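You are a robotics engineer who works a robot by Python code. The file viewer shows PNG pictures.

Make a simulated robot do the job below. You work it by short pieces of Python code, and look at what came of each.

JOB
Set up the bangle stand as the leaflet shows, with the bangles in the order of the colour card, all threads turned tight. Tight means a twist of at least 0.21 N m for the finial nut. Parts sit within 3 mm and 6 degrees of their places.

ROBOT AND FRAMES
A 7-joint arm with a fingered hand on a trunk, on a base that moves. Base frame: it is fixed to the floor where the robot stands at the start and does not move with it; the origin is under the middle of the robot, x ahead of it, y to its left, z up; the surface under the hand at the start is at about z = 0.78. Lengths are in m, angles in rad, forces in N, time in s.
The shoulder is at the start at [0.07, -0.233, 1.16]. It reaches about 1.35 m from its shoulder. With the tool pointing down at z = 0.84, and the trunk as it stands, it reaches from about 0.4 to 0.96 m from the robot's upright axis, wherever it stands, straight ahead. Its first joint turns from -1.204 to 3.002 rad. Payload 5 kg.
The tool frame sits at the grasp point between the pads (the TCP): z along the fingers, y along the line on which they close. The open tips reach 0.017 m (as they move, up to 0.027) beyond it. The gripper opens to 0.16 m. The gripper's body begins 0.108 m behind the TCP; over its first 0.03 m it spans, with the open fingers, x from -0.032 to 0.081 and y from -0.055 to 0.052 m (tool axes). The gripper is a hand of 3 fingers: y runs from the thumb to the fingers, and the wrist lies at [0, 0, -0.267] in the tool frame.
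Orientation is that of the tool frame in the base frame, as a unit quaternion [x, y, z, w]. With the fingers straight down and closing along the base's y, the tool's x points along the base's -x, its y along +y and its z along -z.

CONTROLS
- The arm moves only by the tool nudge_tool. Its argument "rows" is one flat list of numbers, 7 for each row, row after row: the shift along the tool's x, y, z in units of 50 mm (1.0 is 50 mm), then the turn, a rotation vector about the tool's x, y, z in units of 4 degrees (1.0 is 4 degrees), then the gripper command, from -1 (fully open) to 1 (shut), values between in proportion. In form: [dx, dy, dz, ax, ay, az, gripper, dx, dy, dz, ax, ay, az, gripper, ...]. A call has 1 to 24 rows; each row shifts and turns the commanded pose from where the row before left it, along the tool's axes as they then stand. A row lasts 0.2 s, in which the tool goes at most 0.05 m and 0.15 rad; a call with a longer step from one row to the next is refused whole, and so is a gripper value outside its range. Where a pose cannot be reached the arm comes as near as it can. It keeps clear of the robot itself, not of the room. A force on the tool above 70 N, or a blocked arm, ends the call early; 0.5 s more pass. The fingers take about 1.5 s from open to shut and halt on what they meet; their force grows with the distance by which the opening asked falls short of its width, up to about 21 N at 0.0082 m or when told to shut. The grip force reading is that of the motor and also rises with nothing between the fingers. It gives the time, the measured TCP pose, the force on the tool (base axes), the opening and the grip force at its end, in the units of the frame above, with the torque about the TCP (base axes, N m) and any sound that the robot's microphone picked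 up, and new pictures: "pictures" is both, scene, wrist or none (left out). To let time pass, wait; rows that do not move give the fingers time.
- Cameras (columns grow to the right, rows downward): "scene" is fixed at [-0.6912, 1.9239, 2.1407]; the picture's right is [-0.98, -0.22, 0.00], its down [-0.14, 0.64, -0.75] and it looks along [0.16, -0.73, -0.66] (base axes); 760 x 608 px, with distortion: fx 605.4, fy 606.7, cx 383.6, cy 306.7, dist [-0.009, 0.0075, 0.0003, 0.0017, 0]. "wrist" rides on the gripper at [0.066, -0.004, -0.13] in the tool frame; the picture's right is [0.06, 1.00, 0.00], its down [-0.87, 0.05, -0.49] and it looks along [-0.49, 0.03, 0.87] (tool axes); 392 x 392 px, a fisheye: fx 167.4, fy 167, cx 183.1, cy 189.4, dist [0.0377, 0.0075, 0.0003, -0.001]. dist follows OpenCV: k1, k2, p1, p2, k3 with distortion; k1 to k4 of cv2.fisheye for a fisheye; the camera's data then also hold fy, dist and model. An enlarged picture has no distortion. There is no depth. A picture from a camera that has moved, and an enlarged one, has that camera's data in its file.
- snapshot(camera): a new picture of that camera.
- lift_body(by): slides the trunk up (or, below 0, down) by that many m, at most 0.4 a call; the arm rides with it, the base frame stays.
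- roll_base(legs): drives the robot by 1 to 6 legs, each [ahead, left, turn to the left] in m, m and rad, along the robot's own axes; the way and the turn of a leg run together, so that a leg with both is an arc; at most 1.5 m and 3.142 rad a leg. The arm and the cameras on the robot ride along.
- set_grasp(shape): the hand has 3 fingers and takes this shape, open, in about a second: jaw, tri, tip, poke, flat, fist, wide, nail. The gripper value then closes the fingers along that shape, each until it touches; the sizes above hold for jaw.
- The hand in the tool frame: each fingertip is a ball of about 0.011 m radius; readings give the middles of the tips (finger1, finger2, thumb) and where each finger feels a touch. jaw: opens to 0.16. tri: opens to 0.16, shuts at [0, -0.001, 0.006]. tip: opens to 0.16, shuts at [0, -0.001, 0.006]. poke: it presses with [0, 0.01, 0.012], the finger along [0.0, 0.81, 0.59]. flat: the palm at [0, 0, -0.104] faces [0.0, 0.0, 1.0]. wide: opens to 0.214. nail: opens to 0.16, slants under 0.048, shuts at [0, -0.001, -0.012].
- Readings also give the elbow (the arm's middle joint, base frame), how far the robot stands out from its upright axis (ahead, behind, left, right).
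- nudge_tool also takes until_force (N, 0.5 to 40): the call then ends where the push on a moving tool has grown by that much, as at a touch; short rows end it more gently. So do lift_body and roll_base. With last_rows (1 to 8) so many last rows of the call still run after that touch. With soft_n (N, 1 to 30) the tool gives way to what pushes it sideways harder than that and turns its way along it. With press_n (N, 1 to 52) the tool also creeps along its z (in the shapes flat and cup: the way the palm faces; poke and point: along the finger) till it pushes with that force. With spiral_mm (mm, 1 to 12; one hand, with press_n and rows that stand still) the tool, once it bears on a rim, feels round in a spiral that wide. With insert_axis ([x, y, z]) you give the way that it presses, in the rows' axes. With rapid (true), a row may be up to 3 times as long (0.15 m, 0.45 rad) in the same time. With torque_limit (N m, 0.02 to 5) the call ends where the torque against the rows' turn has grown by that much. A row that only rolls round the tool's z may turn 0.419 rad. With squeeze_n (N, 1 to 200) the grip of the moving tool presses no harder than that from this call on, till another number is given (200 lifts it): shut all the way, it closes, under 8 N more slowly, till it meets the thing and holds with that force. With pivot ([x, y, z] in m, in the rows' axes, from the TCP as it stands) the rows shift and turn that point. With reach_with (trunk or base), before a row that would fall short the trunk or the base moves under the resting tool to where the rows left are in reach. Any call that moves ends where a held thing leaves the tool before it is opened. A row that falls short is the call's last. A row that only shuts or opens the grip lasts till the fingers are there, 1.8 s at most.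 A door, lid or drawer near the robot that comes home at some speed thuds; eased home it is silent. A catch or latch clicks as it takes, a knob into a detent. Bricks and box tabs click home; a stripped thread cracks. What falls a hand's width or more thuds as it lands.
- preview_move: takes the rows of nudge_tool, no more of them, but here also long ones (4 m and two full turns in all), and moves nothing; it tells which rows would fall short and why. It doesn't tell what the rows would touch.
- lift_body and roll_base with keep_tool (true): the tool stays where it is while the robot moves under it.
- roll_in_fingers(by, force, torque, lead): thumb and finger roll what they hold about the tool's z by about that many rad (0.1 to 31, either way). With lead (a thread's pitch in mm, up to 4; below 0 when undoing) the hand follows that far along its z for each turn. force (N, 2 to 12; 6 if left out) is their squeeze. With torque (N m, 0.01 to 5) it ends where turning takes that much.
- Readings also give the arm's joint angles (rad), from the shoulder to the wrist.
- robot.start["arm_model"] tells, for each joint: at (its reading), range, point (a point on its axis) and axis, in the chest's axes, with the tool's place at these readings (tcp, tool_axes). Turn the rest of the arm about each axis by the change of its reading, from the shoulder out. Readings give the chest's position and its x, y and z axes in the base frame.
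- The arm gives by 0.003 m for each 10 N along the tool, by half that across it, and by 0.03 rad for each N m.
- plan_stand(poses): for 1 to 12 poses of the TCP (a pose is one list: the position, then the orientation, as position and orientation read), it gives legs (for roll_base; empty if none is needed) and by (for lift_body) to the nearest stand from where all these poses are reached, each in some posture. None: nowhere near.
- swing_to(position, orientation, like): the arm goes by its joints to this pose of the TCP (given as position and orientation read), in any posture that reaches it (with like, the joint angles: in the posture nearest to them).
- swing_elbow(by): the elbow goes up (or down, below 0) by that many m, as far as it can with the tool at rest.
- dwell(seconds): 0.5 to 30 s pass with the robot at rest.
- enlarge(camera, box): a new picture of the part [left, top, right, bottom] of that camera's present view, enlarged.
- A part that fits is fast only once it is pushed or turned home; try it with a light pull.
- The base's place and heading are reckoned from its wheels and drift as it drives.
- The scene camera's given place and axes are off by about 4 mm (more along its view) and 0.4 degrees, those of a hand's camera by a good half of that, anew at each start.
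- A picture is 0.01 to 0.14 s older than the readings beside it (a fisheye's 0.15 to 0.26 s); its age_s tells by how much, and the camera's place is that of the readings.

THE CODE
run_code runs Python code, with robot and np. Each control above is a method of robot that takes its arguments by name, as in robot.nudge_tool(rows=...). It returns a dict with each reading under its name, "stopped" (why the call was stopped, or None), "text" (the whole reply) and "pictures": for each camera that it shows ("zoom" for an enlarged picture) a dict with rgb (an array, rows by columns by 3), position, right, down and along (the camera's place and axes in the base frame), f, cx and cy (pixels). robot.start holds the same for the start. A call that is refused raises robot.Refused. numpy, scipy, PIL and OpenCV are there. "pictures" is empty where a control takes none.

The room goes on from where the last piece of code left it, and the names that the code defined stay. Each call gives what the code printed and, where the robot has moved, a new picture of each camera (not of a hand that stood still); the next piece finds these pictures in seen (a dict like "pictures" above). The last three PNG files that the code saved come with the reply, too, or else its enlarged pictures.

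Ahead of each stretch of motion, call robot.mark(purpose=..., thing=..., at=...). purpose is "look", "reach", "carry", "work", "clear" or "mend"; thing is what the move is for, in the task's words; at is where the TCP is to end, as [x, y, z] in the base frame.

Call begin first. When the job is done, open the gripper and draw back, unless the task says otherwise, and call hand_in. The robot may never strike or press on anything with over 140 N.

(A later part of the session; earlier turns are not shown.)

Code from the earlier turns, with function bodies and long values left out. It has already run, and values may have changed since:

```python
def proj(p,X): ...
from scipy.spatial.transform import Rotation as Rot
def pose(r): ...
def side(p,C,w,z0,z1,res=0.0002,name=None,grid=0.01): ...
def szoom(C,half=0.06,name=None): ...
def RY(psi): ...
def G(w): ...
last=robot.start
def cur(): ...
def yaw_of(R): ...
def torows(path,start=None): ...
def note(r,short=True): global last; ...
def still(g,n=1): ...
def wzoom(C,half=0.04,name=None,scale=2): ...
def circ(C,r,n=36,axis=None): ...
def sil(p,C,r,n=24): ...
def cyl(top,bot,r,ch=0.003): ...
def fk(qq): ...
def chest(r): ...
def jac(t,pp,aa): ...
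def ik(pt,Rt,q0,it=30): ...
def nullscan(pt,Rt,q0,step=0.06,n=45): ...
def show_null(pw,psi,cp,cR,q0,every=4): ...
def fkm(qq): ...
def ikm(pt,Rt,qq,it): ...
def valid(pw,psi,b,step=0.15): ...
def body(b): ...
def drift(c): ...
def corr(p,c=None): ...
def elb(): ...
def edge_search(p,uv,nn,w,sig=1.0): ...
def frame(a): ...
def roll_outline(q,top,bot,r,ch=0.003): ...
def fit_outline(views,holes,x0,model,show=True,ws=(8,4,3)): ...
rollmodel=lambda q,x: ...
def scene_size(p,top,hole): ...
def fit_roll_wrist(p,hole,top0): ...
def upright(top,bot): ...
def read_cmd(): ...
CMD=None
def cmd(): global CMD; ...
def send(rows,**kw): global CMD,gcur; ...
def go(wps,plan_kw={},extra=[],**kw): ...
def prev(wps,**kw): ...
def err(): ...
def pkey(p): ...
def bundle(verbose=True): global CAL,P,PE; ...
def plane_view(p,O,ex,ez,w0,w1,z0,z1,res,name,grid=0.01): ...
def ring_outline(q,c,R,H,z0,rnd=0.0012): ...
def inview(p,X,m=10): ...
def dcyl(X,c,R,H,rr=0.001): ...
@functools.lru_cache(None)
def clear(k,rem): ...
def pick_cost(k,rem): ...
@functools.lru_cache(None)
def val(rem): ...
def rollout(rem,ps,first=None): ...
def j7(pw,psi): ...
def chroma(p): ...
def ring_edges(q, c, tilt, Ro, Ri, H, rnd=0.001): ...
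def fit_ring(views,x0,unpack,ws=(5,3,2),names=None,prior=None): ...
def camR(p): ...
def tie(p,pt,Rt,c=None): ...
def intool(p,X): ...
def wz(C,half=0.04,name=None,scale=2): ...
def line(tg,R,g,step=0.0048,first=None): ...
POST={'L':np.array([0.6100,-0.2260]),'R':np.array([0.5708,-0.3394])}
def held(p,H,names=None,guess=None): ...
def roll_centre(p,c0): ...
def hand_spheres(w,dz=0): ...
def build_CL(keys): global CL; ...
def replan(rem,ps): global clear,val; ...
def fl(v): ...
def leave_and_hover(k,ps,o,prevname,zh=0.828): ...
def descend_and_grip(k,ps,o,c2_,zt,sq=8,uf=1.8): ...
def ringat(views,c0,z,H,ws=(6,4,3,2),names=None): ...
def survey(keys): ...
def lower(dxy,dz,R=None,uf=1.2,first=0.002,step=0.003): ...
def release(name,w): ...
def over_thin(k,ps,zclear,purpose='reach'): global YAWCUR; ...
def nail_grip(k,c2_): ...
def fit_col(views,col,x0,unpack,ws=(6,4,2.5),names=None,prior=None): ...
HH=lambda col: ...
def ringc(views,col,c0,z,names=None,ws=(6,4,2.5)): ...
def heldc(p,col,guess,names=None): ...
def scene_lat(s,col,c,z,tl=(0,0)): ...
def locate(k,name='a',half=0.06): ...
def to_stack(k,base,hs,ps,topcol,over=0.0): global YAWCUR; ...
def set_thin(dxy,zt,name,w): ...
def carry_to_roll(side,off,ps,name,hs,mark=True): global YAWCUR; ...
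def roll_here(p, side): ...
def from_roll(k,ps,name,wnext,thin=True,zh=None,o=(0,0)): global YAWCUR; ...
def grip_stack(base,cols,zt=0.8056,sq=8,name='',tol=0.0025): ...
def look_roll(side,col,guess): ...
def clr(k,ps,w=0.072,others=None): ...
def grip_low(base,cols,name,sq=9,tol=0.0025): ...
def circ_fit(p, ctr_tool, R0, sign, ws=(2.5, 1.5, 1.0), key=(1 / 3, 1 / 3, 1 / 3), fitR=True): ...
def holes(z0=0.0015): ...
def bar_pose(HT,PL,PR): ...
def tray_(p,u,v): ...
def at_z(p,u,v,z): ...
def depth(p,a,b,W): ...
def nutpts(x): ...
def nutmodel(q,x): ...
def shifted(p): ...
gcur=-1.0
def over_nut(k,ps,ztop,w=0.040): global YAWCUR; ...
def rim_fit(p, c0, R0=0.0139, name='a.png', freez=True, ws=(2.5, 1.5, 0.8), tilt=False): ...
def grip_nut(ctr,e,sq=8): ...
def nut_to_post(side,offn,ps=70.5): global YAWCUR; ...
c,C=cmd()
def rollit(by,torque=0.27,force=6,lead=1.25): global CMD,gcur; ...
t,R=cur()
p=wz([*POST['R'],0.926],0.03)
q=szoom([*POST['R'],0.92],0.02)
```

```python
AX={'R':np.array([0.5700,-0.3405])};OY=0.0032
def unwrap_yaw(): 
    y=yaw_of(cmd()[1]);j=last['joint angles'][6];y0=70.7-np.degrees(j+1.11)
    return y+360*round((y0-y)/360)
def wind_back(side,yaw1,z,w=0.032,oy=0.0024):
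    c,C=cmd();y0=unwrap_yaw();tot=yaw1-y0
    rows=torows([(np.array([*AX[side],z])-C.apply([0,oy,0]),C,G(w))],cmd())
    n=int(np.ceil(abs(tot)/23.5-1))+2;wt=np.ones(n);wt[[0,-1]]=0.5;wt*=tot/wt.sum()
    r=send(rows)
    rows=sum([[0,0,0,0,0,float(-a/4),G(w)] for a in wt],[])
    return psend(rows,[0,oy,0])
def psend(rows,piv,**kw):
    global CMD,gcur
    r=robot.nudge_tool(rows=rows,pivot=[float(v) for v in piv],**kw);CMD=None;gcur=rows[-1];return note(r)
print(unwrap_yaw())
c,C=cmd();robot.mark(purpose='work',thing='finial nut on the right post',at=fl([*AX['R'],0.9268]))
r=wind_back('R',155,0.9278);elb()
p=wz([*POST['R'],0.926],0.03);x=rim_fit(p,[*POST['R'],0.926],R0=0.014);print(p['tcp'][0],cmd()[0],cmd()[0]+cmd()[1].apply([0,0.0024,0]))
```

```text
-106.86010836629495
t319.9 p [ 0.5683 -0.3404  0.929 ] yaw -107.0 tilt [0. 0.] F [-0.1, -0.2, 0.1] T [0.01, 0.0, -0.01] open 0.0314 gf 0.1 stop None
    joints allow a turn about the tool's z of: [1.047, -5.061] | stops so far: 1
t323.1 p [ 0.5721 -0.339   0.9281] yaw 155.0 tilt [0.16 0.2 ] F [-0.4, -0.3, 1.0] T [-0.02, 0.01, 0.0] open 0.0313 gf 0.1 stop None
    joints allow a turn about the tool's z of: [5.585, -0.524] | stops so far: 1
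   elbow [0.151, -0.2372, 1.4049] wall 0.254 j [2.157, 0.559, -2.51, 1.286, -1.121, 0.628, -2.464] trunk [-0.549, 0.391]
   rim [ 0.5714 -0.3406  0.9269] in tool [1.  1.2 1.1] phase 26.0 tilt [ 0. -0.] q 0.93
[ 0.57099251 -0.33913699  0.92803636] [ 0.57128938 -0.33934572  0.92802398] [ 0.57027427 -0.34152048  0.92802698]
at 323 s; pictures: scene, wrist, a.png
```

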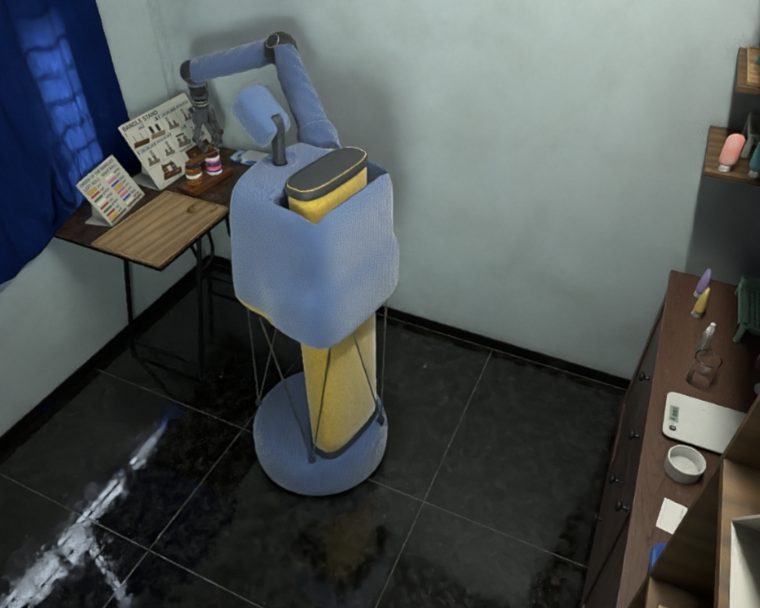

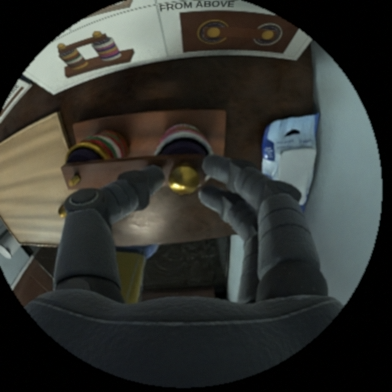

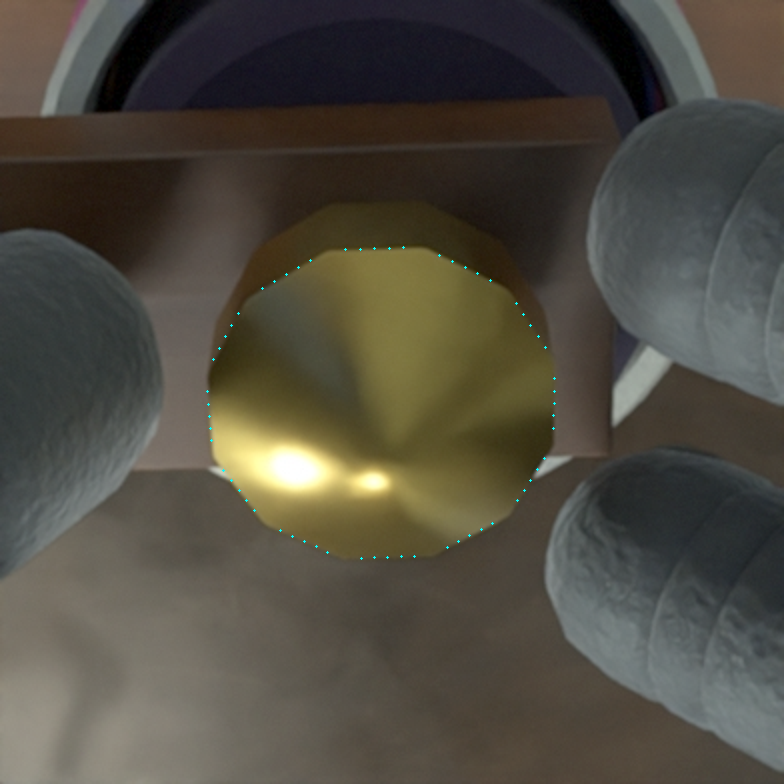

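```python
def psend(rows,piv,**kw):
    global CMD,gcur
    p,R=cmd();piv=np.array(piv,float)
    r=robot.nudge_tool(rows=rows,pivot=[float(v) for v in piv],**kw);gcur=rows[-1]
    if r['stopped'] or 'fell short' in r['text']: CMD=None
    else:
        for w in np.array(rows).reshape(-1,7):
            Pv=p+R.apply(piv+w[:3]*0.05);R=R*Rot.from_rotvec(np.radians(w[3:6]*4));p=Pv-R.apply(piv)
        CMD=(p,R)
    return note(r)
def stroke(tot,tl=0.1,step=20,lead=0.00125):
    n=int(np.ceil(tot/step-1))+2;wt=np.ones(n);wt[[0,-1]]=0.5;wt*=tot/wt.sum()
    rows=sum([[0,0,float(lead*a/360/0.05),0,0,float(a/4),1.0] for a in wt],[])
    return psend(rows,[0,OY,0],torque_limit=tl)
r=send([0.0006/0.05,-0.0019/0.05,0,0,0,0,G(0.028)]+still(1.0)+still(1.0),squeeze_n=6);print(r['fingertips'])
AX['R']=(cmd()[0]+cmd()[1].apply([0,OY,0]))[:2];print(AX)
```

```text
t324.4 p [ 0.5718 -0.3377  0.9277] yaw 154.9 tilt [0.16 0.2 ] F [-1.1, 0.4, 0.1] T [0.0, -0.01, 0.0] open 0.0184 gf 6.1 stop None
    mean force: [-0.28, 0.62, 0.48] | touch: [[0.0093, 0.013, 0.0033], [-0.0098, 0.0125, 0.0032], [0.0003, -0.0112, 0.0032]] | joints allow a turn about the tool's z of: [5.585, -0.524] | stops so far: 1
[[0.0152, 0.0204, 0.0062], [-0.0148, 0.0198, 0.0052], [-0.0002, -0.0201, 0.0051]]
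{'R': array([ 0.57128322, -0.34077749])}
at 324 s; pictures: scene, wrist
```

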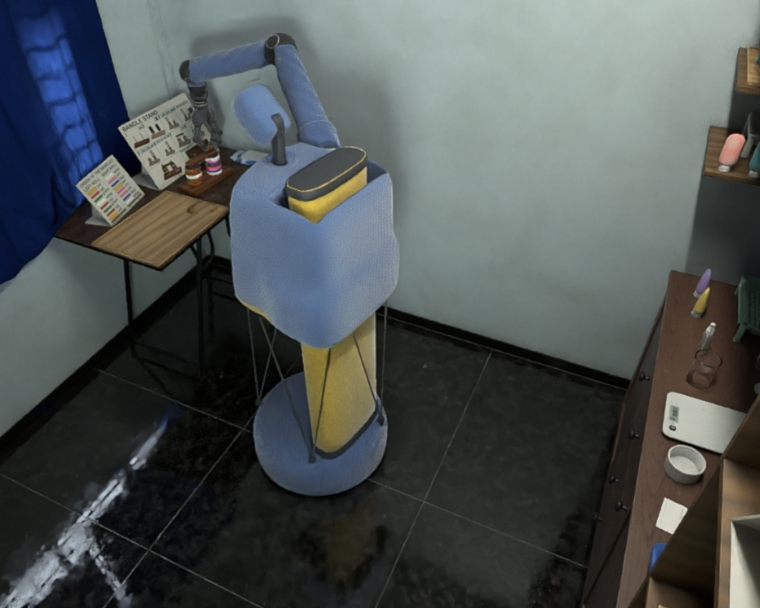

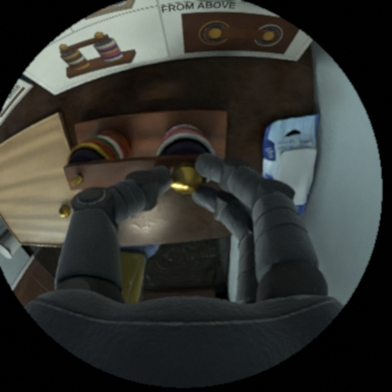

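```python
try:
    r=stroke(300)
except robot.Refused as e:
    print('refused',e)
elb()
p=wz([*POST['R'],0.926],0.03);x=rim_fit(p,[*POST['R'],0.9255],R0=0.014);print(p['tcp'][0],cmd()[0])
q=szoom([*POST['R'],0.92],0.02);im,e=side(shifted(q),POST['R'],0.03,0.89,0.945,res=0.00008,name='b.png',grid=0.002)
```

```text
t328.6 p [ 0.5691 -0.3379  0.9265] yaw -144.7 tilt [-0.14  0.07] F [-0.7, 2.3, -0.2] T [-0.01, 0.02, 0.03] open 0.0162 gf 6.2 stop None
    touch: [[0.0089, 0.0132, 0.0038], [-0.0085, 0.0131, 0.0036], [-0.0014, -0.0109, 0.0027]] | joints allow a turn about the tool's z of: [0.349, -5.76] | stops so far: 1
   elbow [0.1396, -0.2749, 1.331] wall 0.214 j [1.984, 0.665, -2.11, 1.218, -1.428, 0.391, 2.623] trunk [-0.549, 0.391]
   rim [ 0.5716 -0.3405  0.9261] in tool [0.6 3.3 0.6] phase 4.1 tilt [0. 0.] q 0.73
[ 0.56916856 -0.33809669  0.92677339] [ 0.56945015 -0.3381576   0.92697748]
at 329 s; pictures: scene, wrist, a.png, b.png
```

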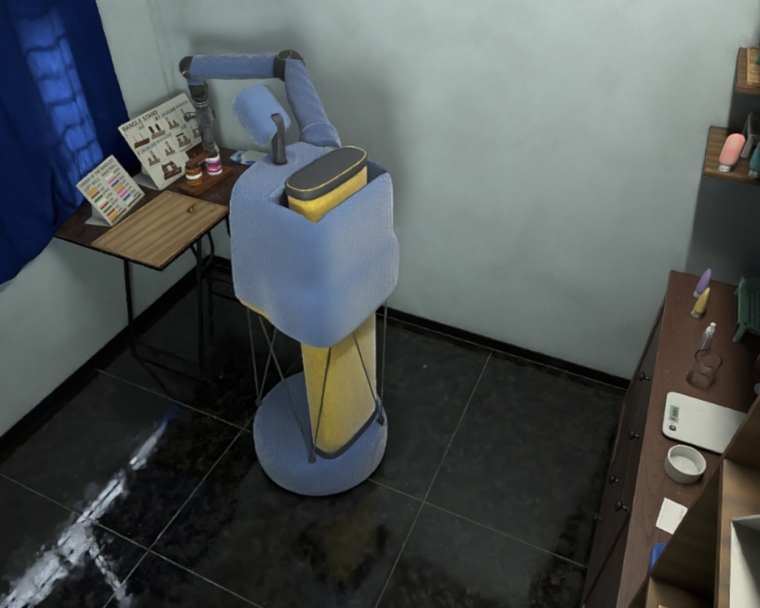

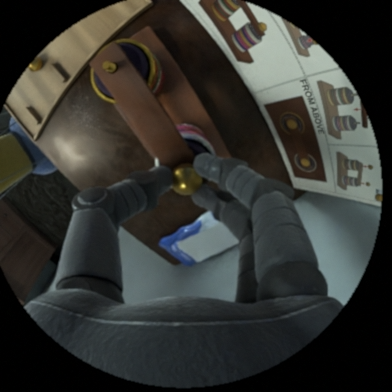

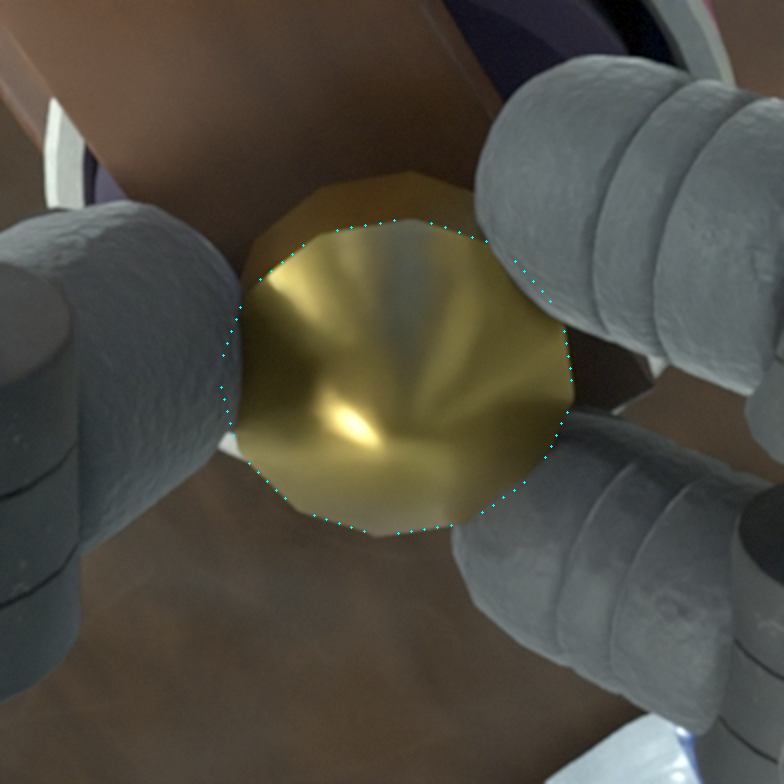

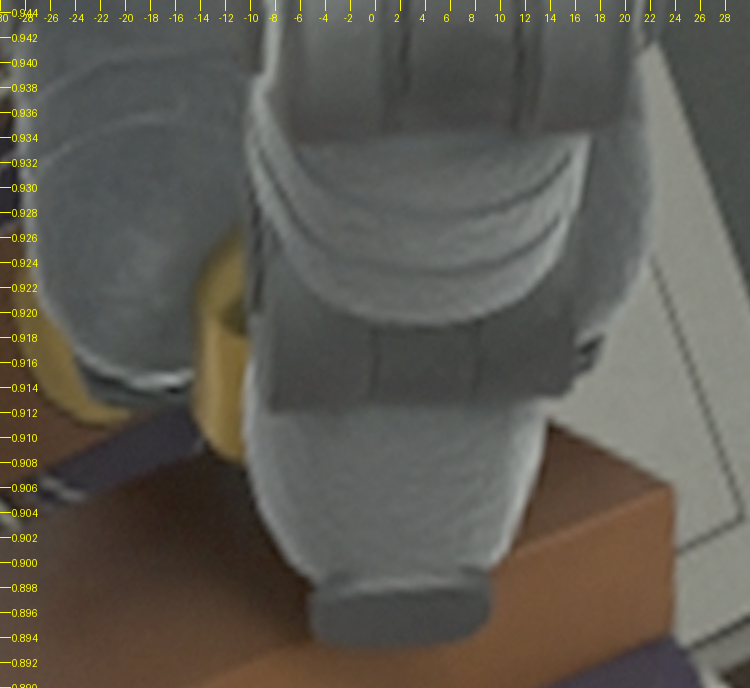

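```python
def back(tot,z,w=0.033,dxy=(0,0)):
    c,C=cmd();n=int(np.ceil(tot/23.5-1))+2;wt=np.ones(n);wt[[0,-1]]=0.5;wt*=tot/wt.sum()
    rows=still(G(w));sh=C.inv().apply([dxy[0],dxy[1],z-c[2]])/0.05
    for i,a in enumerate(wt): rows+=[*(map(float,sh) if i==0 else (0,0,0)),0,0,float(-a/4),G(w)]
    return psend(rows+still(G(w)),[0,OY,0])
def look_nut(side,z):
    p=wz([*POST[side],z],0.03);x=rim_fit(p,[*POST[side],z],R0=0.014);print('   tcp',p['tcp'][0].round(4),'cmd',cmd()[0].round(4));return x,p
r=back(300,0.9279,dxy=(-0.0003,0.0002));elb()
x,p=look_nut('R',0.9255)
q=szoom([*POST['R'],0.92],0.02);im,e=side(shifted(q),POST['R'],0.03,0.89,0.945,res=0.00008,name='b.png',grid=0.002)
```

```text
t333.5 p [ 0.5716 -0.3366  0.9275] yaw 155.2 tilt [0.02 0.11] F [0.3, -1.0, -0.3] T [-0.04, 0.03, 0.01] open 0.031 gf 0.1 stop None
    joints allow a turn about the tool's z of: [5.585, -0.524] | stops so far: 1
   elbow [0.1516, -0.2313, 1.4052] wall 0.260 j [2.155, 0.557, -2.51, 1.288, -1.121, 0.627, -2.463] trunk [-0.549, 0.391]
   rim [ 0.5707 -0.3415  0.9249] in tool [1.1 4.3 2.8] phase 3.8 tilt [ 0. -0.] q 0.97
   tcp [ 0.5716 -0.3371  0.9278] cmd [ 0.5723 -0.3377  0.9279]
at 333 s; pictures: scene, wrist, a.png, b.png
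```

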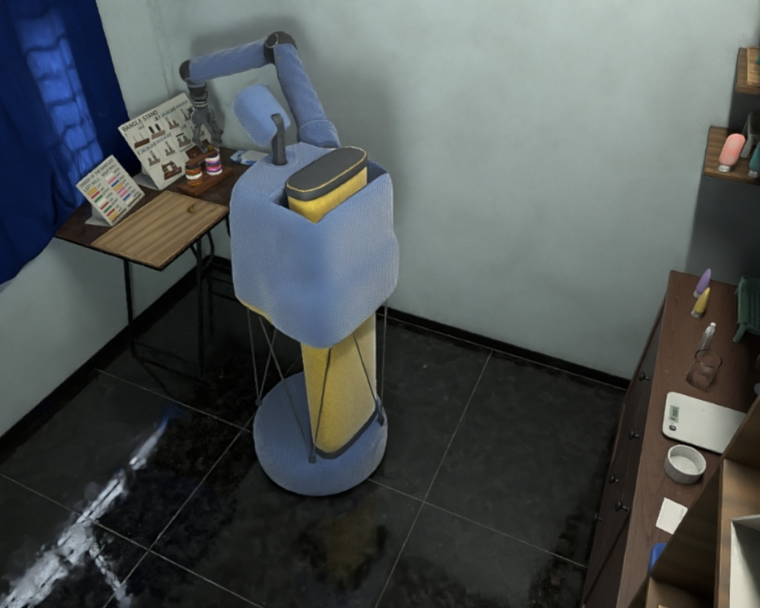

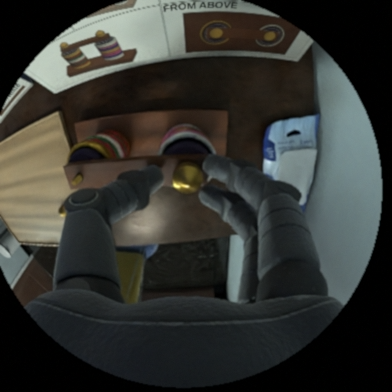

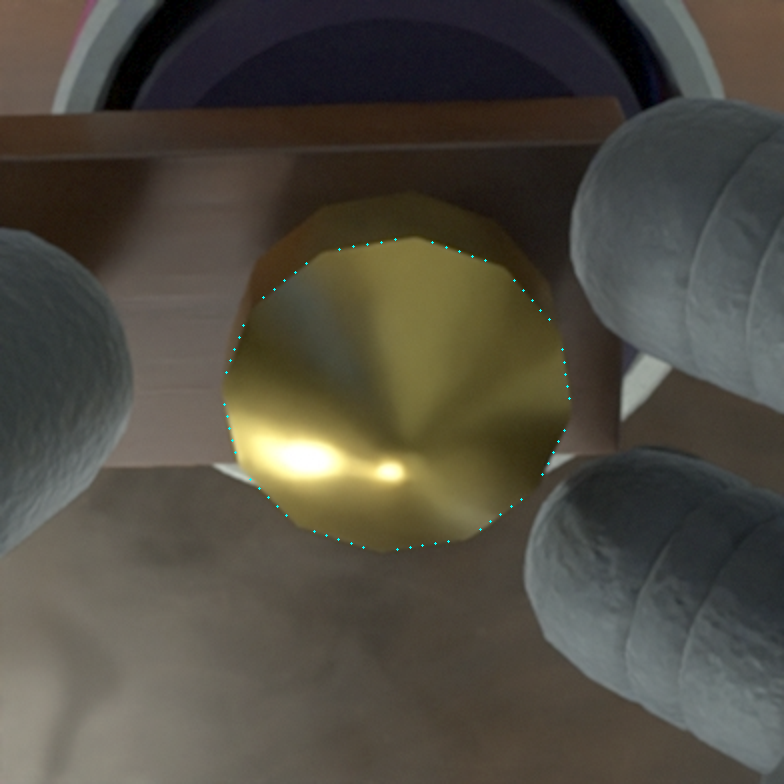

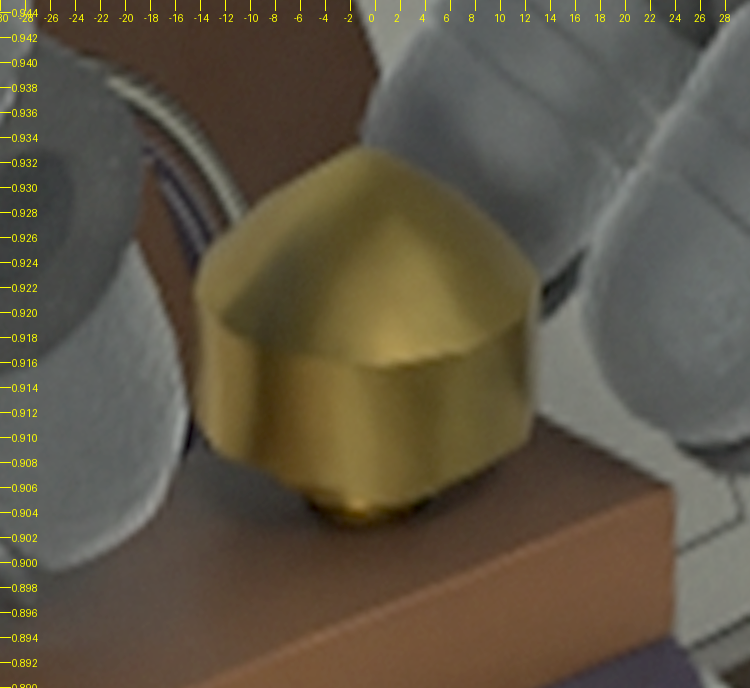

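```python
def regrip(x,p,sq=6):
    c,C=cmd();t,R=p['tcp'];d=intool(p,x[:3])[:2]-[0,OY]+0.5*C.inv().apply(t-c)[:2]
    d*=0.8
    return send([float(d[0]/0.05),float(d[1]/0.05),0,0,0,0,1.0]+still(1.0,2),squeeze_n=sq)
r=regrip(x,p)
if r['grasp_force']>4 and np.linalg.norm(r['mean force'][:2])<3:
    r=stroke(300);elb()
    x,p=look_nut('R',0.9243)
```

```text
t334.9 p [ 0.5727 -0.3373  0.9281] yaw 155.2 tilt [0.02 0.11] F [-0.4, -0.1, -0.1] T [0.0, 0.01, 0.01] open 0.0175 gf 4.7 stop None
    mean force: [0.35, 0.03, -0.34] | touch: [[0.009, 0.0127, 0.006], [-0.0092, 0.013, 0.0064], [0.0004, -0.0114, 0.0052]] | joints allow a turn about the tool's z of: [5.585, -0.524] | stops so far: 1
t338.5 p [ 0.5691 -0.3386  0.9281] yaw -144.8 tilt [-0.14  0.07] F [-0.5, 2.5, 0.5] T [0.02, 0.01, -0.01] open 0.0185 gf 5.6 stop None
    touch: [[0.0095, 0.0129, 0.0053], [-0.008, 0.014, 0.0063], [-0.0003, -0.0109, 0.0049]] | joints allow a turn about the tool's z of: [0.349, -5.76] | stops so far: 1
   elbow [0.1394, -0.2732, 1.3313] wall 0.216 j [1.993, 0.66, -2.129, 1.216, -1.419, 0.403, 2.627] trunk [-0.549, 0.391]
   rim [ 0.5716 -0.3407  0.9236] in tool [0.7 2.9 3.8] phase 15.1 tilt [-0.  0.] q 0.53
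   tcp [ 0.5693 -0.3387  0.9274] cmd [ 0.5692 -0.3389  0.9269]
at 339 s; pictures: scene, wrist, a.png
```

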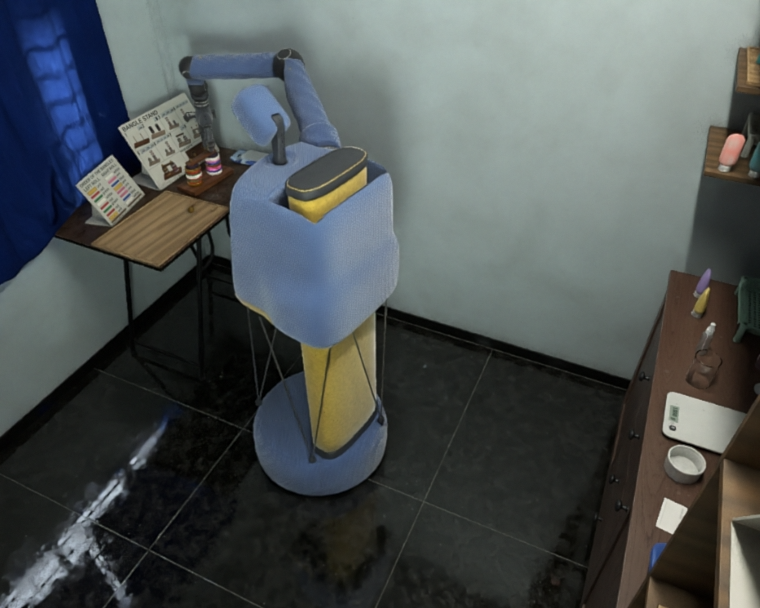

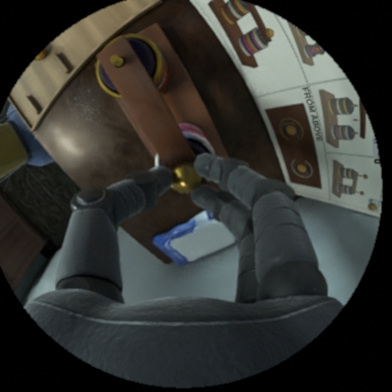

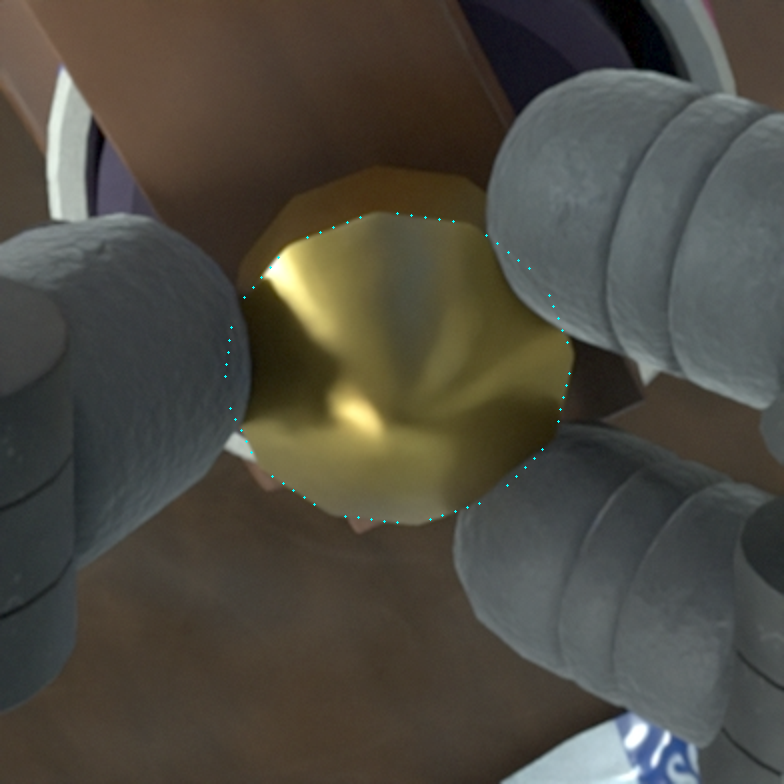

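```python
r=back(300,0.9277,dxy=(0.0,0.0003))
x,p=look_nut('R',0.9238)
q=szoom([*POST['R'],0.92],0.02);im,e=side(shifted(q),POST['R'],0.03,0.89,0.945,res=0.00008,name='b.png',grid=0.002)
```

```text
t343.8 p [ 0.5711 -0.339   0.9258] yaw 154.9 tilt [-0.09  0.14] F [0.4, -0.2, -0.3] T [-0.01, -0.01, -0.01] open 0.0322 gf 0.0 stop None
    joints allow a turn about the tool's z of: [5.585, -0.524] | stops so far: 1
   rim [ 0.5713 -0.3421  0.9231] in tool [1.4 2.9 3.6] phase 15.5 tilt [0. 0.] q 0.90
   tcp [ 0.5713 -0.3389  0.9267] cmd [ 0.5724 -0.3383  0.9277]
at 344 s; pictures: scene, wrist, a.png, b.png
```

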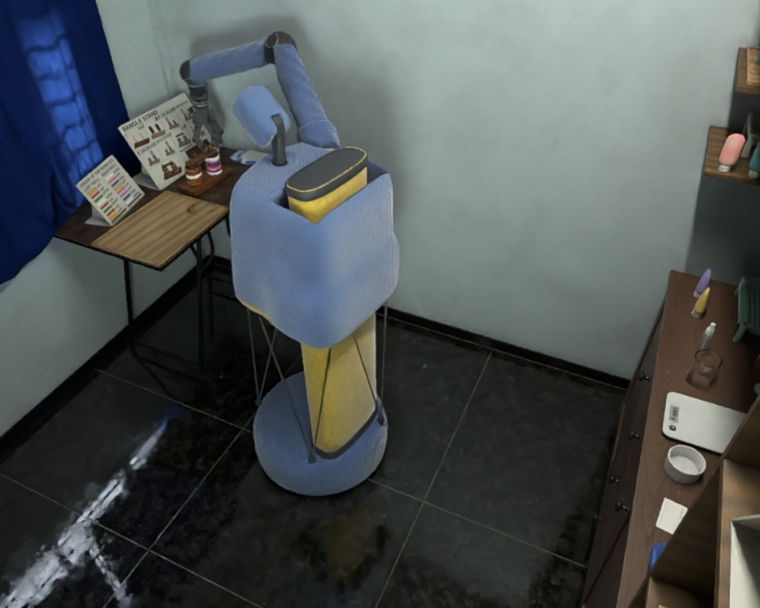

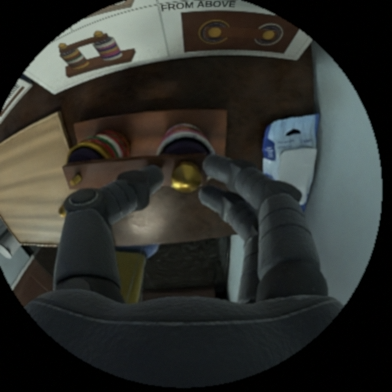

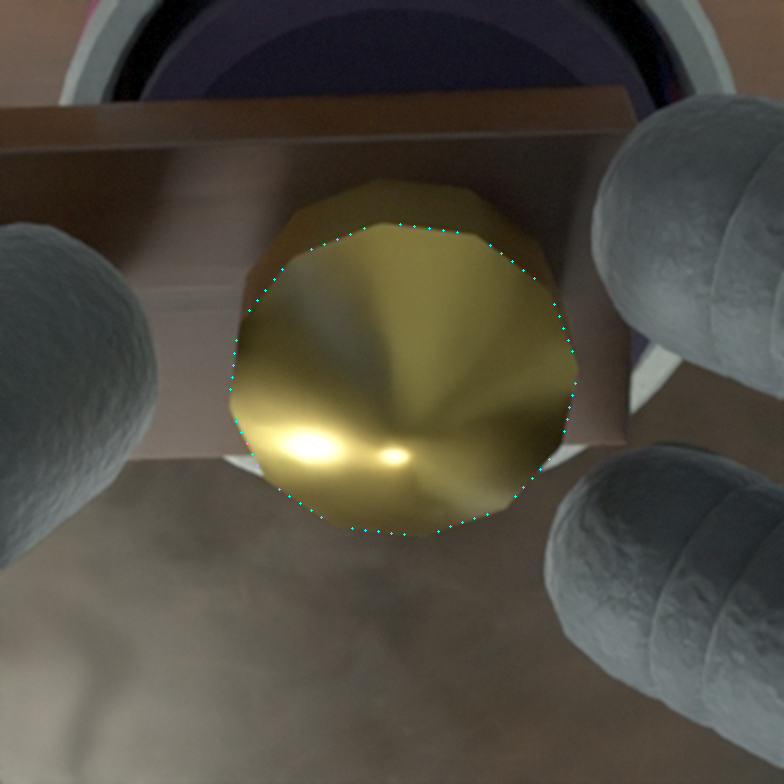

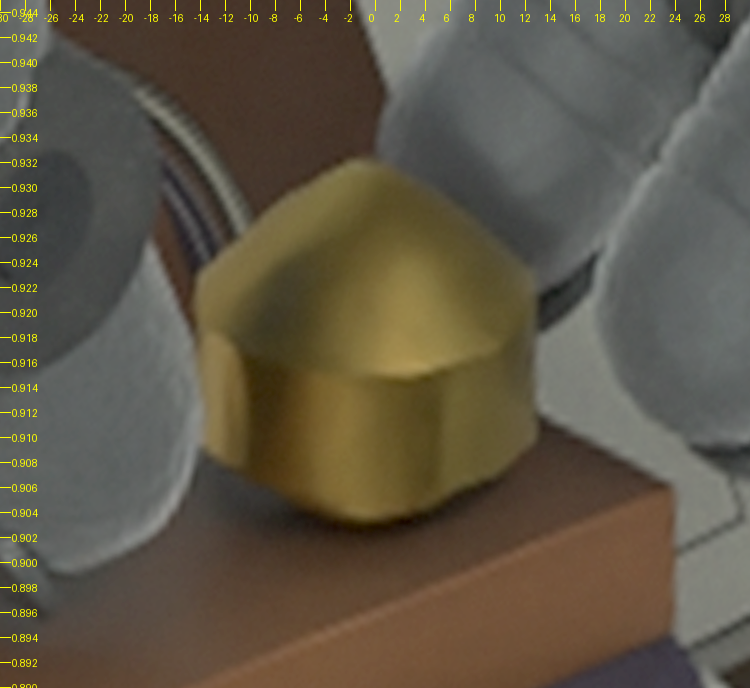

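```python
r=regrip(x,p,sq=8)
if r['grasp_force']>4 and np.linalg.norm(r['mean force'][:2])<3:
    r=stroke(300,tl=0.09,step=14,lead=0.0009);elb()
    x,p=look_nut('R',0.923)
```

```text
t345.5 p [ 0.5725 -0.3378  0.9255] yaw 154.9 tilt [0.05 0.22] F [-0.1, 1.0, 0.1] T [0.04, 0.0, 0.0] open 0.0181 gf 6.1 stop None
    mean force: [0.68, 0.87, -0.08] | touch: [[0.0104, 0.012, 0.0034], [-0.0098, 0.0128, 0.004], [-0.0012, -0.0109, 0.0035]] | joints allow a turn about the tool's z of: [5.585, -0.524] | stops so far: 1
t350.6 p [ 0.5697 -0.3395  0.9258] yaw -145.2 tilt [-0.08 -0.14] F [1.3, 2.4, 0.1] T [0.01, 0.0, 0.07] open 0.018 gf 7.3 stop None
    touch: [[0.009, 0.0135, 0.0049], [-0.0093, 0.0131, 0.0054], [-0.0005, -0.0114, 0.0048]] | joints allow a turn about the tool's z of: [0.349, -5.76] | stops so far: 1
   elbow [0.1384, -0.2691, 1.346] wall 0.220 j [2.026, 0.648, -2.199, 1.234, -1.37, 0.44, 2.653] trunk [-0.549, 0.391]
   rim [ 0.5721 -0.3411  0.9234] in tool [0.8 2.8 3.3] phase 21.6 tilt [-0.  0.] q 0.57
   tcp [ 0.5698 -0.3392  0.9266] cmd [ 0.5699 -0.3391  0.927 ]
at 351 s; pictures: scene, wrist, a.png
```

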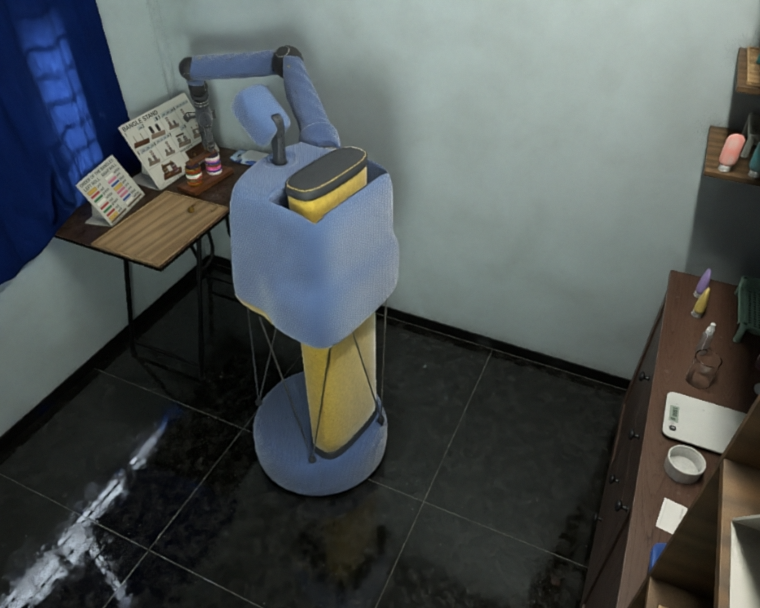

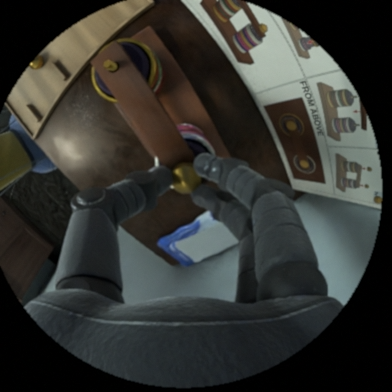

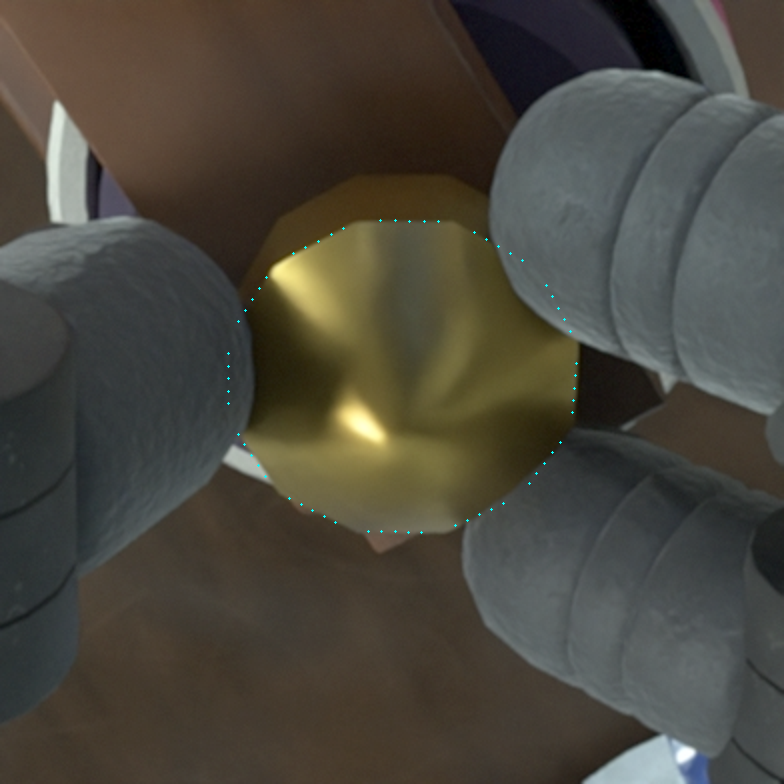

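```python
r=back(265,0.9270,dxy=(0.0,0.0002))
x,p=look_nut('R',0.9228)
q=szoom([*POST['R'],0.92],0.02);im,e=side(shifted(q),POST['R'],0.03,0.89,0.945,res=0.00008,name='b.png',grid=0.002)
```

```text
t354.9 p [ 0.573  -0.3388  0.9274] yaw 120.3 tilt [-0.11 -0.2 ] F [0.1, -0.5, -0.6] T [-0.01, 0.0, -0.02] open 0.0324 gf 0.0 stop None
    joints allow a turn about the tool's z of: [4.887, -1.047] | stops so far: 1
   rim [ 0.5712 -0.3406  0.923 ] in tool [-0.4  2.7  4.4] phase 23.5 tilt [-0.  0.] q 0.92
   tcp [ 0.5738 -0.3396  0.9273] cmd [ 0.5745 -0.3399  0.927 ]
at 355 s; pictures: scene, wrist, a.png, b.png
```

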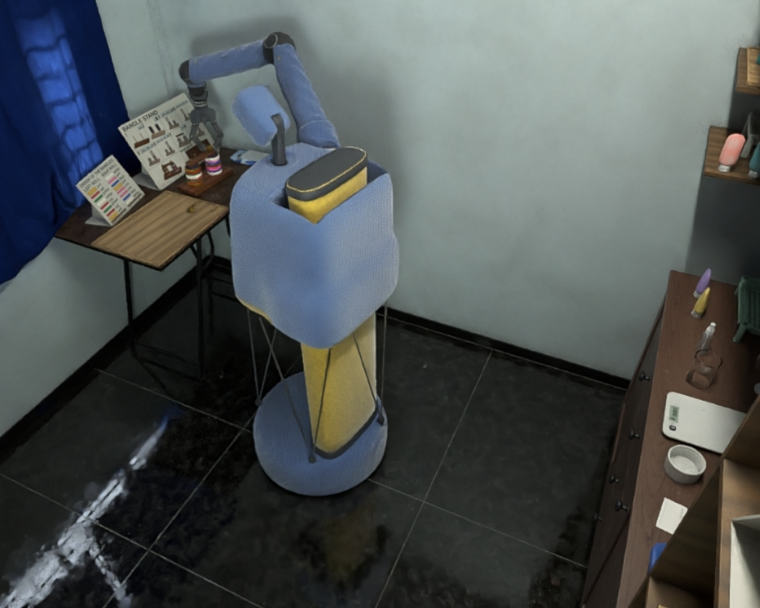

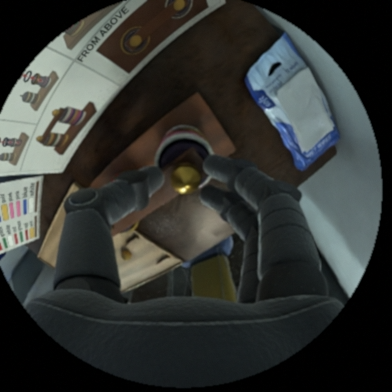

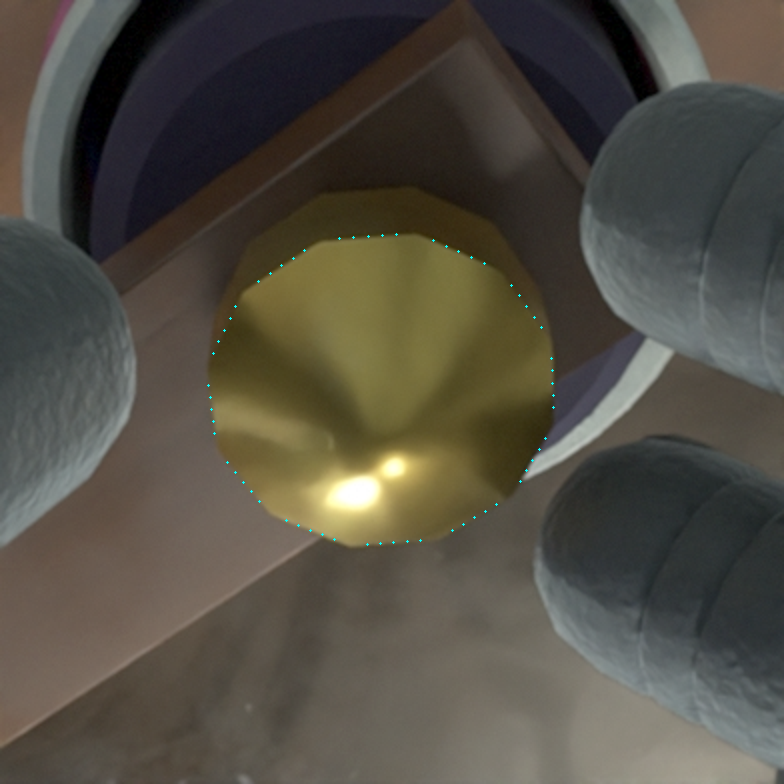

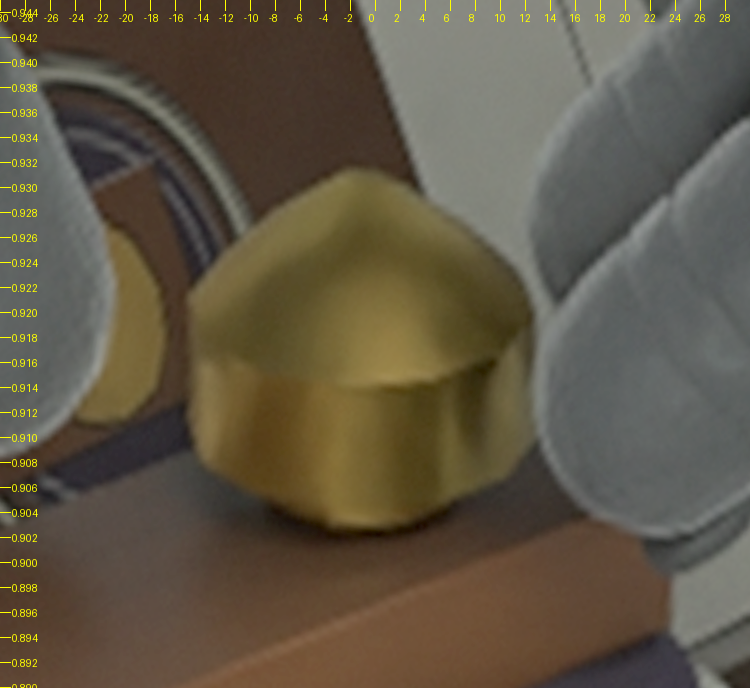

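```python
r=regrip(x,p,sq=14)
def axis_torque(r):
    t,R=pose(r);d=R.apply([0,OY,0]);F=np.array(r['ft_force']);return r['ft_torque'][2]-np.cross(d,F)[2]
def creep(tot,tl,step=2.5):
    n=int(round(tot/step));r=psend([0,0,0,0,0,step/4,1.0]*n,[0,OY,0],torque_limit=tl);print('   axis torque %.3f'%axis_torque(r));return r
if r['grasp_force']>8 and np.linalg.norm(r['mean force'][:2])<4:
    r=creep(60,0.18)
    x,p=look_nut('R',0.9226)
q=szoom([0.59,-0.285,0.86],0.11,'s.png')
```

```text
t356.3 p [ 0.5731 -0.3385  0.927 ] yaw 120.1 tilt [ 0.04 -0.16] F [2.4, -0.2, 0.5] T [0.0, -0.03, 0.01] open 0.0175 gf 14.4 stop None
    mean force: [0.76, 0.23, 0.68] | touch: [[0.0089, 0.0146, 0.0059], [-0.0105, 0.0128, 0.0054], [0.0011, -0.0093, 0.0059]] | joints allow a turn about the tool's z of: [4.887, -1.047] | stops so far: 1
t361.4 p [ 0.5733 -0.3425  0.9258] yaw 60.1 tilt [0.14 0.21] F [2.5, -3.0, 0.6] T [-0.05, -0.04, 0.02] open 0.0173 gf 14.3 stop None
    touch: [[0.0093, 0.0142, 0.0058], [-0.0094, 0.0126, 0.0059], [0.0007, -0.0121, 0.0055]] | joints allow a turn about the tool's z of: [3.84, -2.094] | stops so far: 1
   axis torque 0.016
   rim [ 0.5704 -0.3415  0.9226] in tool [0.7 3.3 4.4] phase 22.3 tilt [ 0. -0.] q 0.63
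   tcp [ 0.5736 -0.3425  0.927 ] cmd [ 0.5744 -0.3425  0.927 ]
at 361 s; pictures: scene, wrist, a.png, s.png
```

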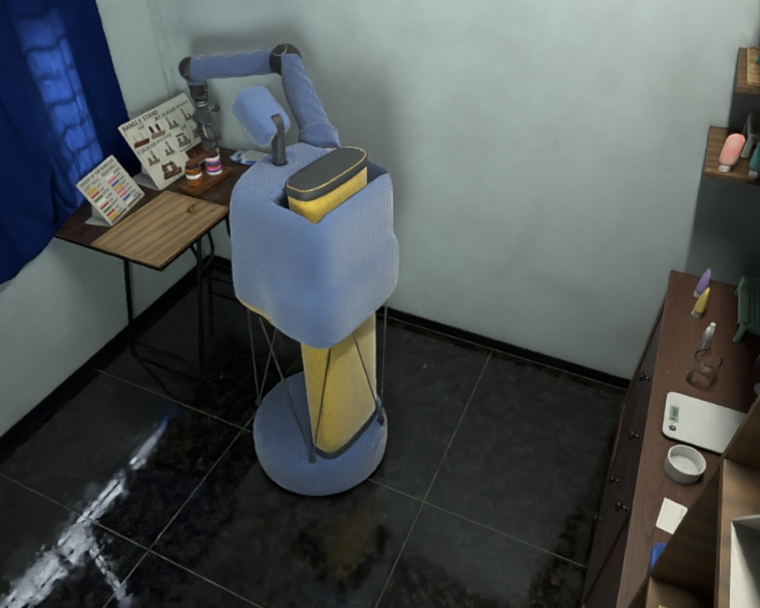

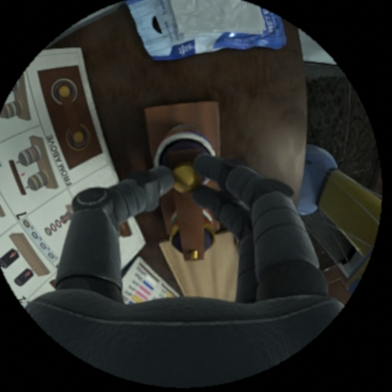

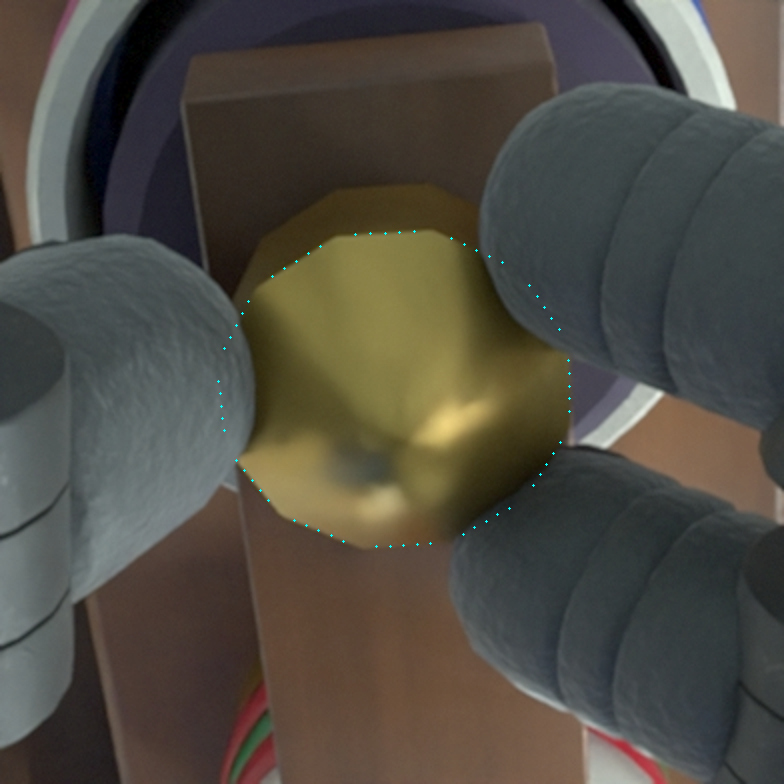

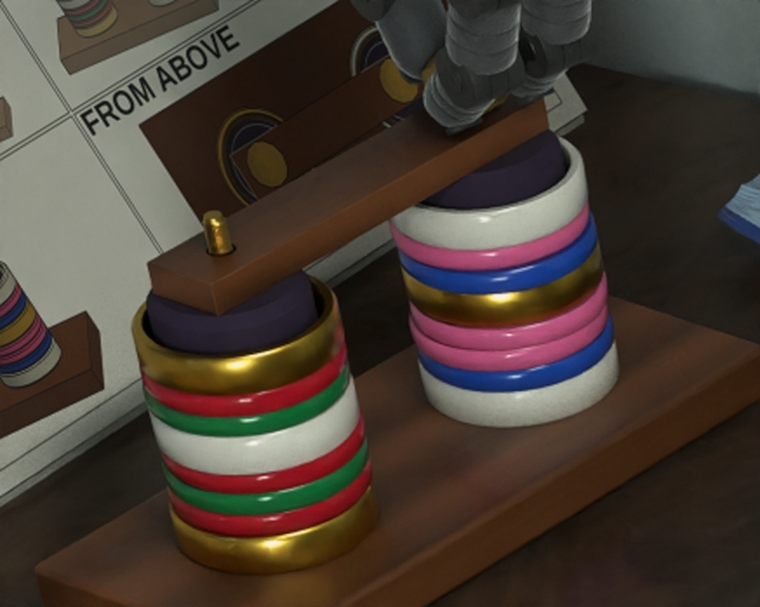

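```python
r=creep(192,0.1,step=8)
x,p=look_nut('R',0.9222);elb()
```

```text
t366.7 p [ 0.5679 -0.3391  0.9273] yaw -132.0 tilt [0.12 0.3 ] F [-1.2, 2.9, 0.0] T [0.04, 0.04, 0.03] open 0.0156 gf 13.7 stop None
    touch: [[0.009, 0.015, 0.0071], [-0.0103, 0.0126, 0.0068], [0.0005, -0.0103, 0.0071]] | joints allow a turn about the tool's z of: [0.524, -5.585] | stops so far: 1
   axis torque 0.026
   rim [ 0.5717 -0.3409  0.9229] in tool [0.9 3.6 4.6] phase 11.1 tilt [0. 0.] q 0.58
   tcp [ 0.5684 -0.3391  0.9275] cmd [ 0.5692 -0.3388  0.927 ]
   elbow [0.1351, -0.2662, 1.3518] wall 0.222 j [2.047, 0.642, -2.234, 1.241, -1.344, 0.469, 2.433] trunk [-0.549, 0.391]
at 367 s; pictures: scene, wrist, a.png
```

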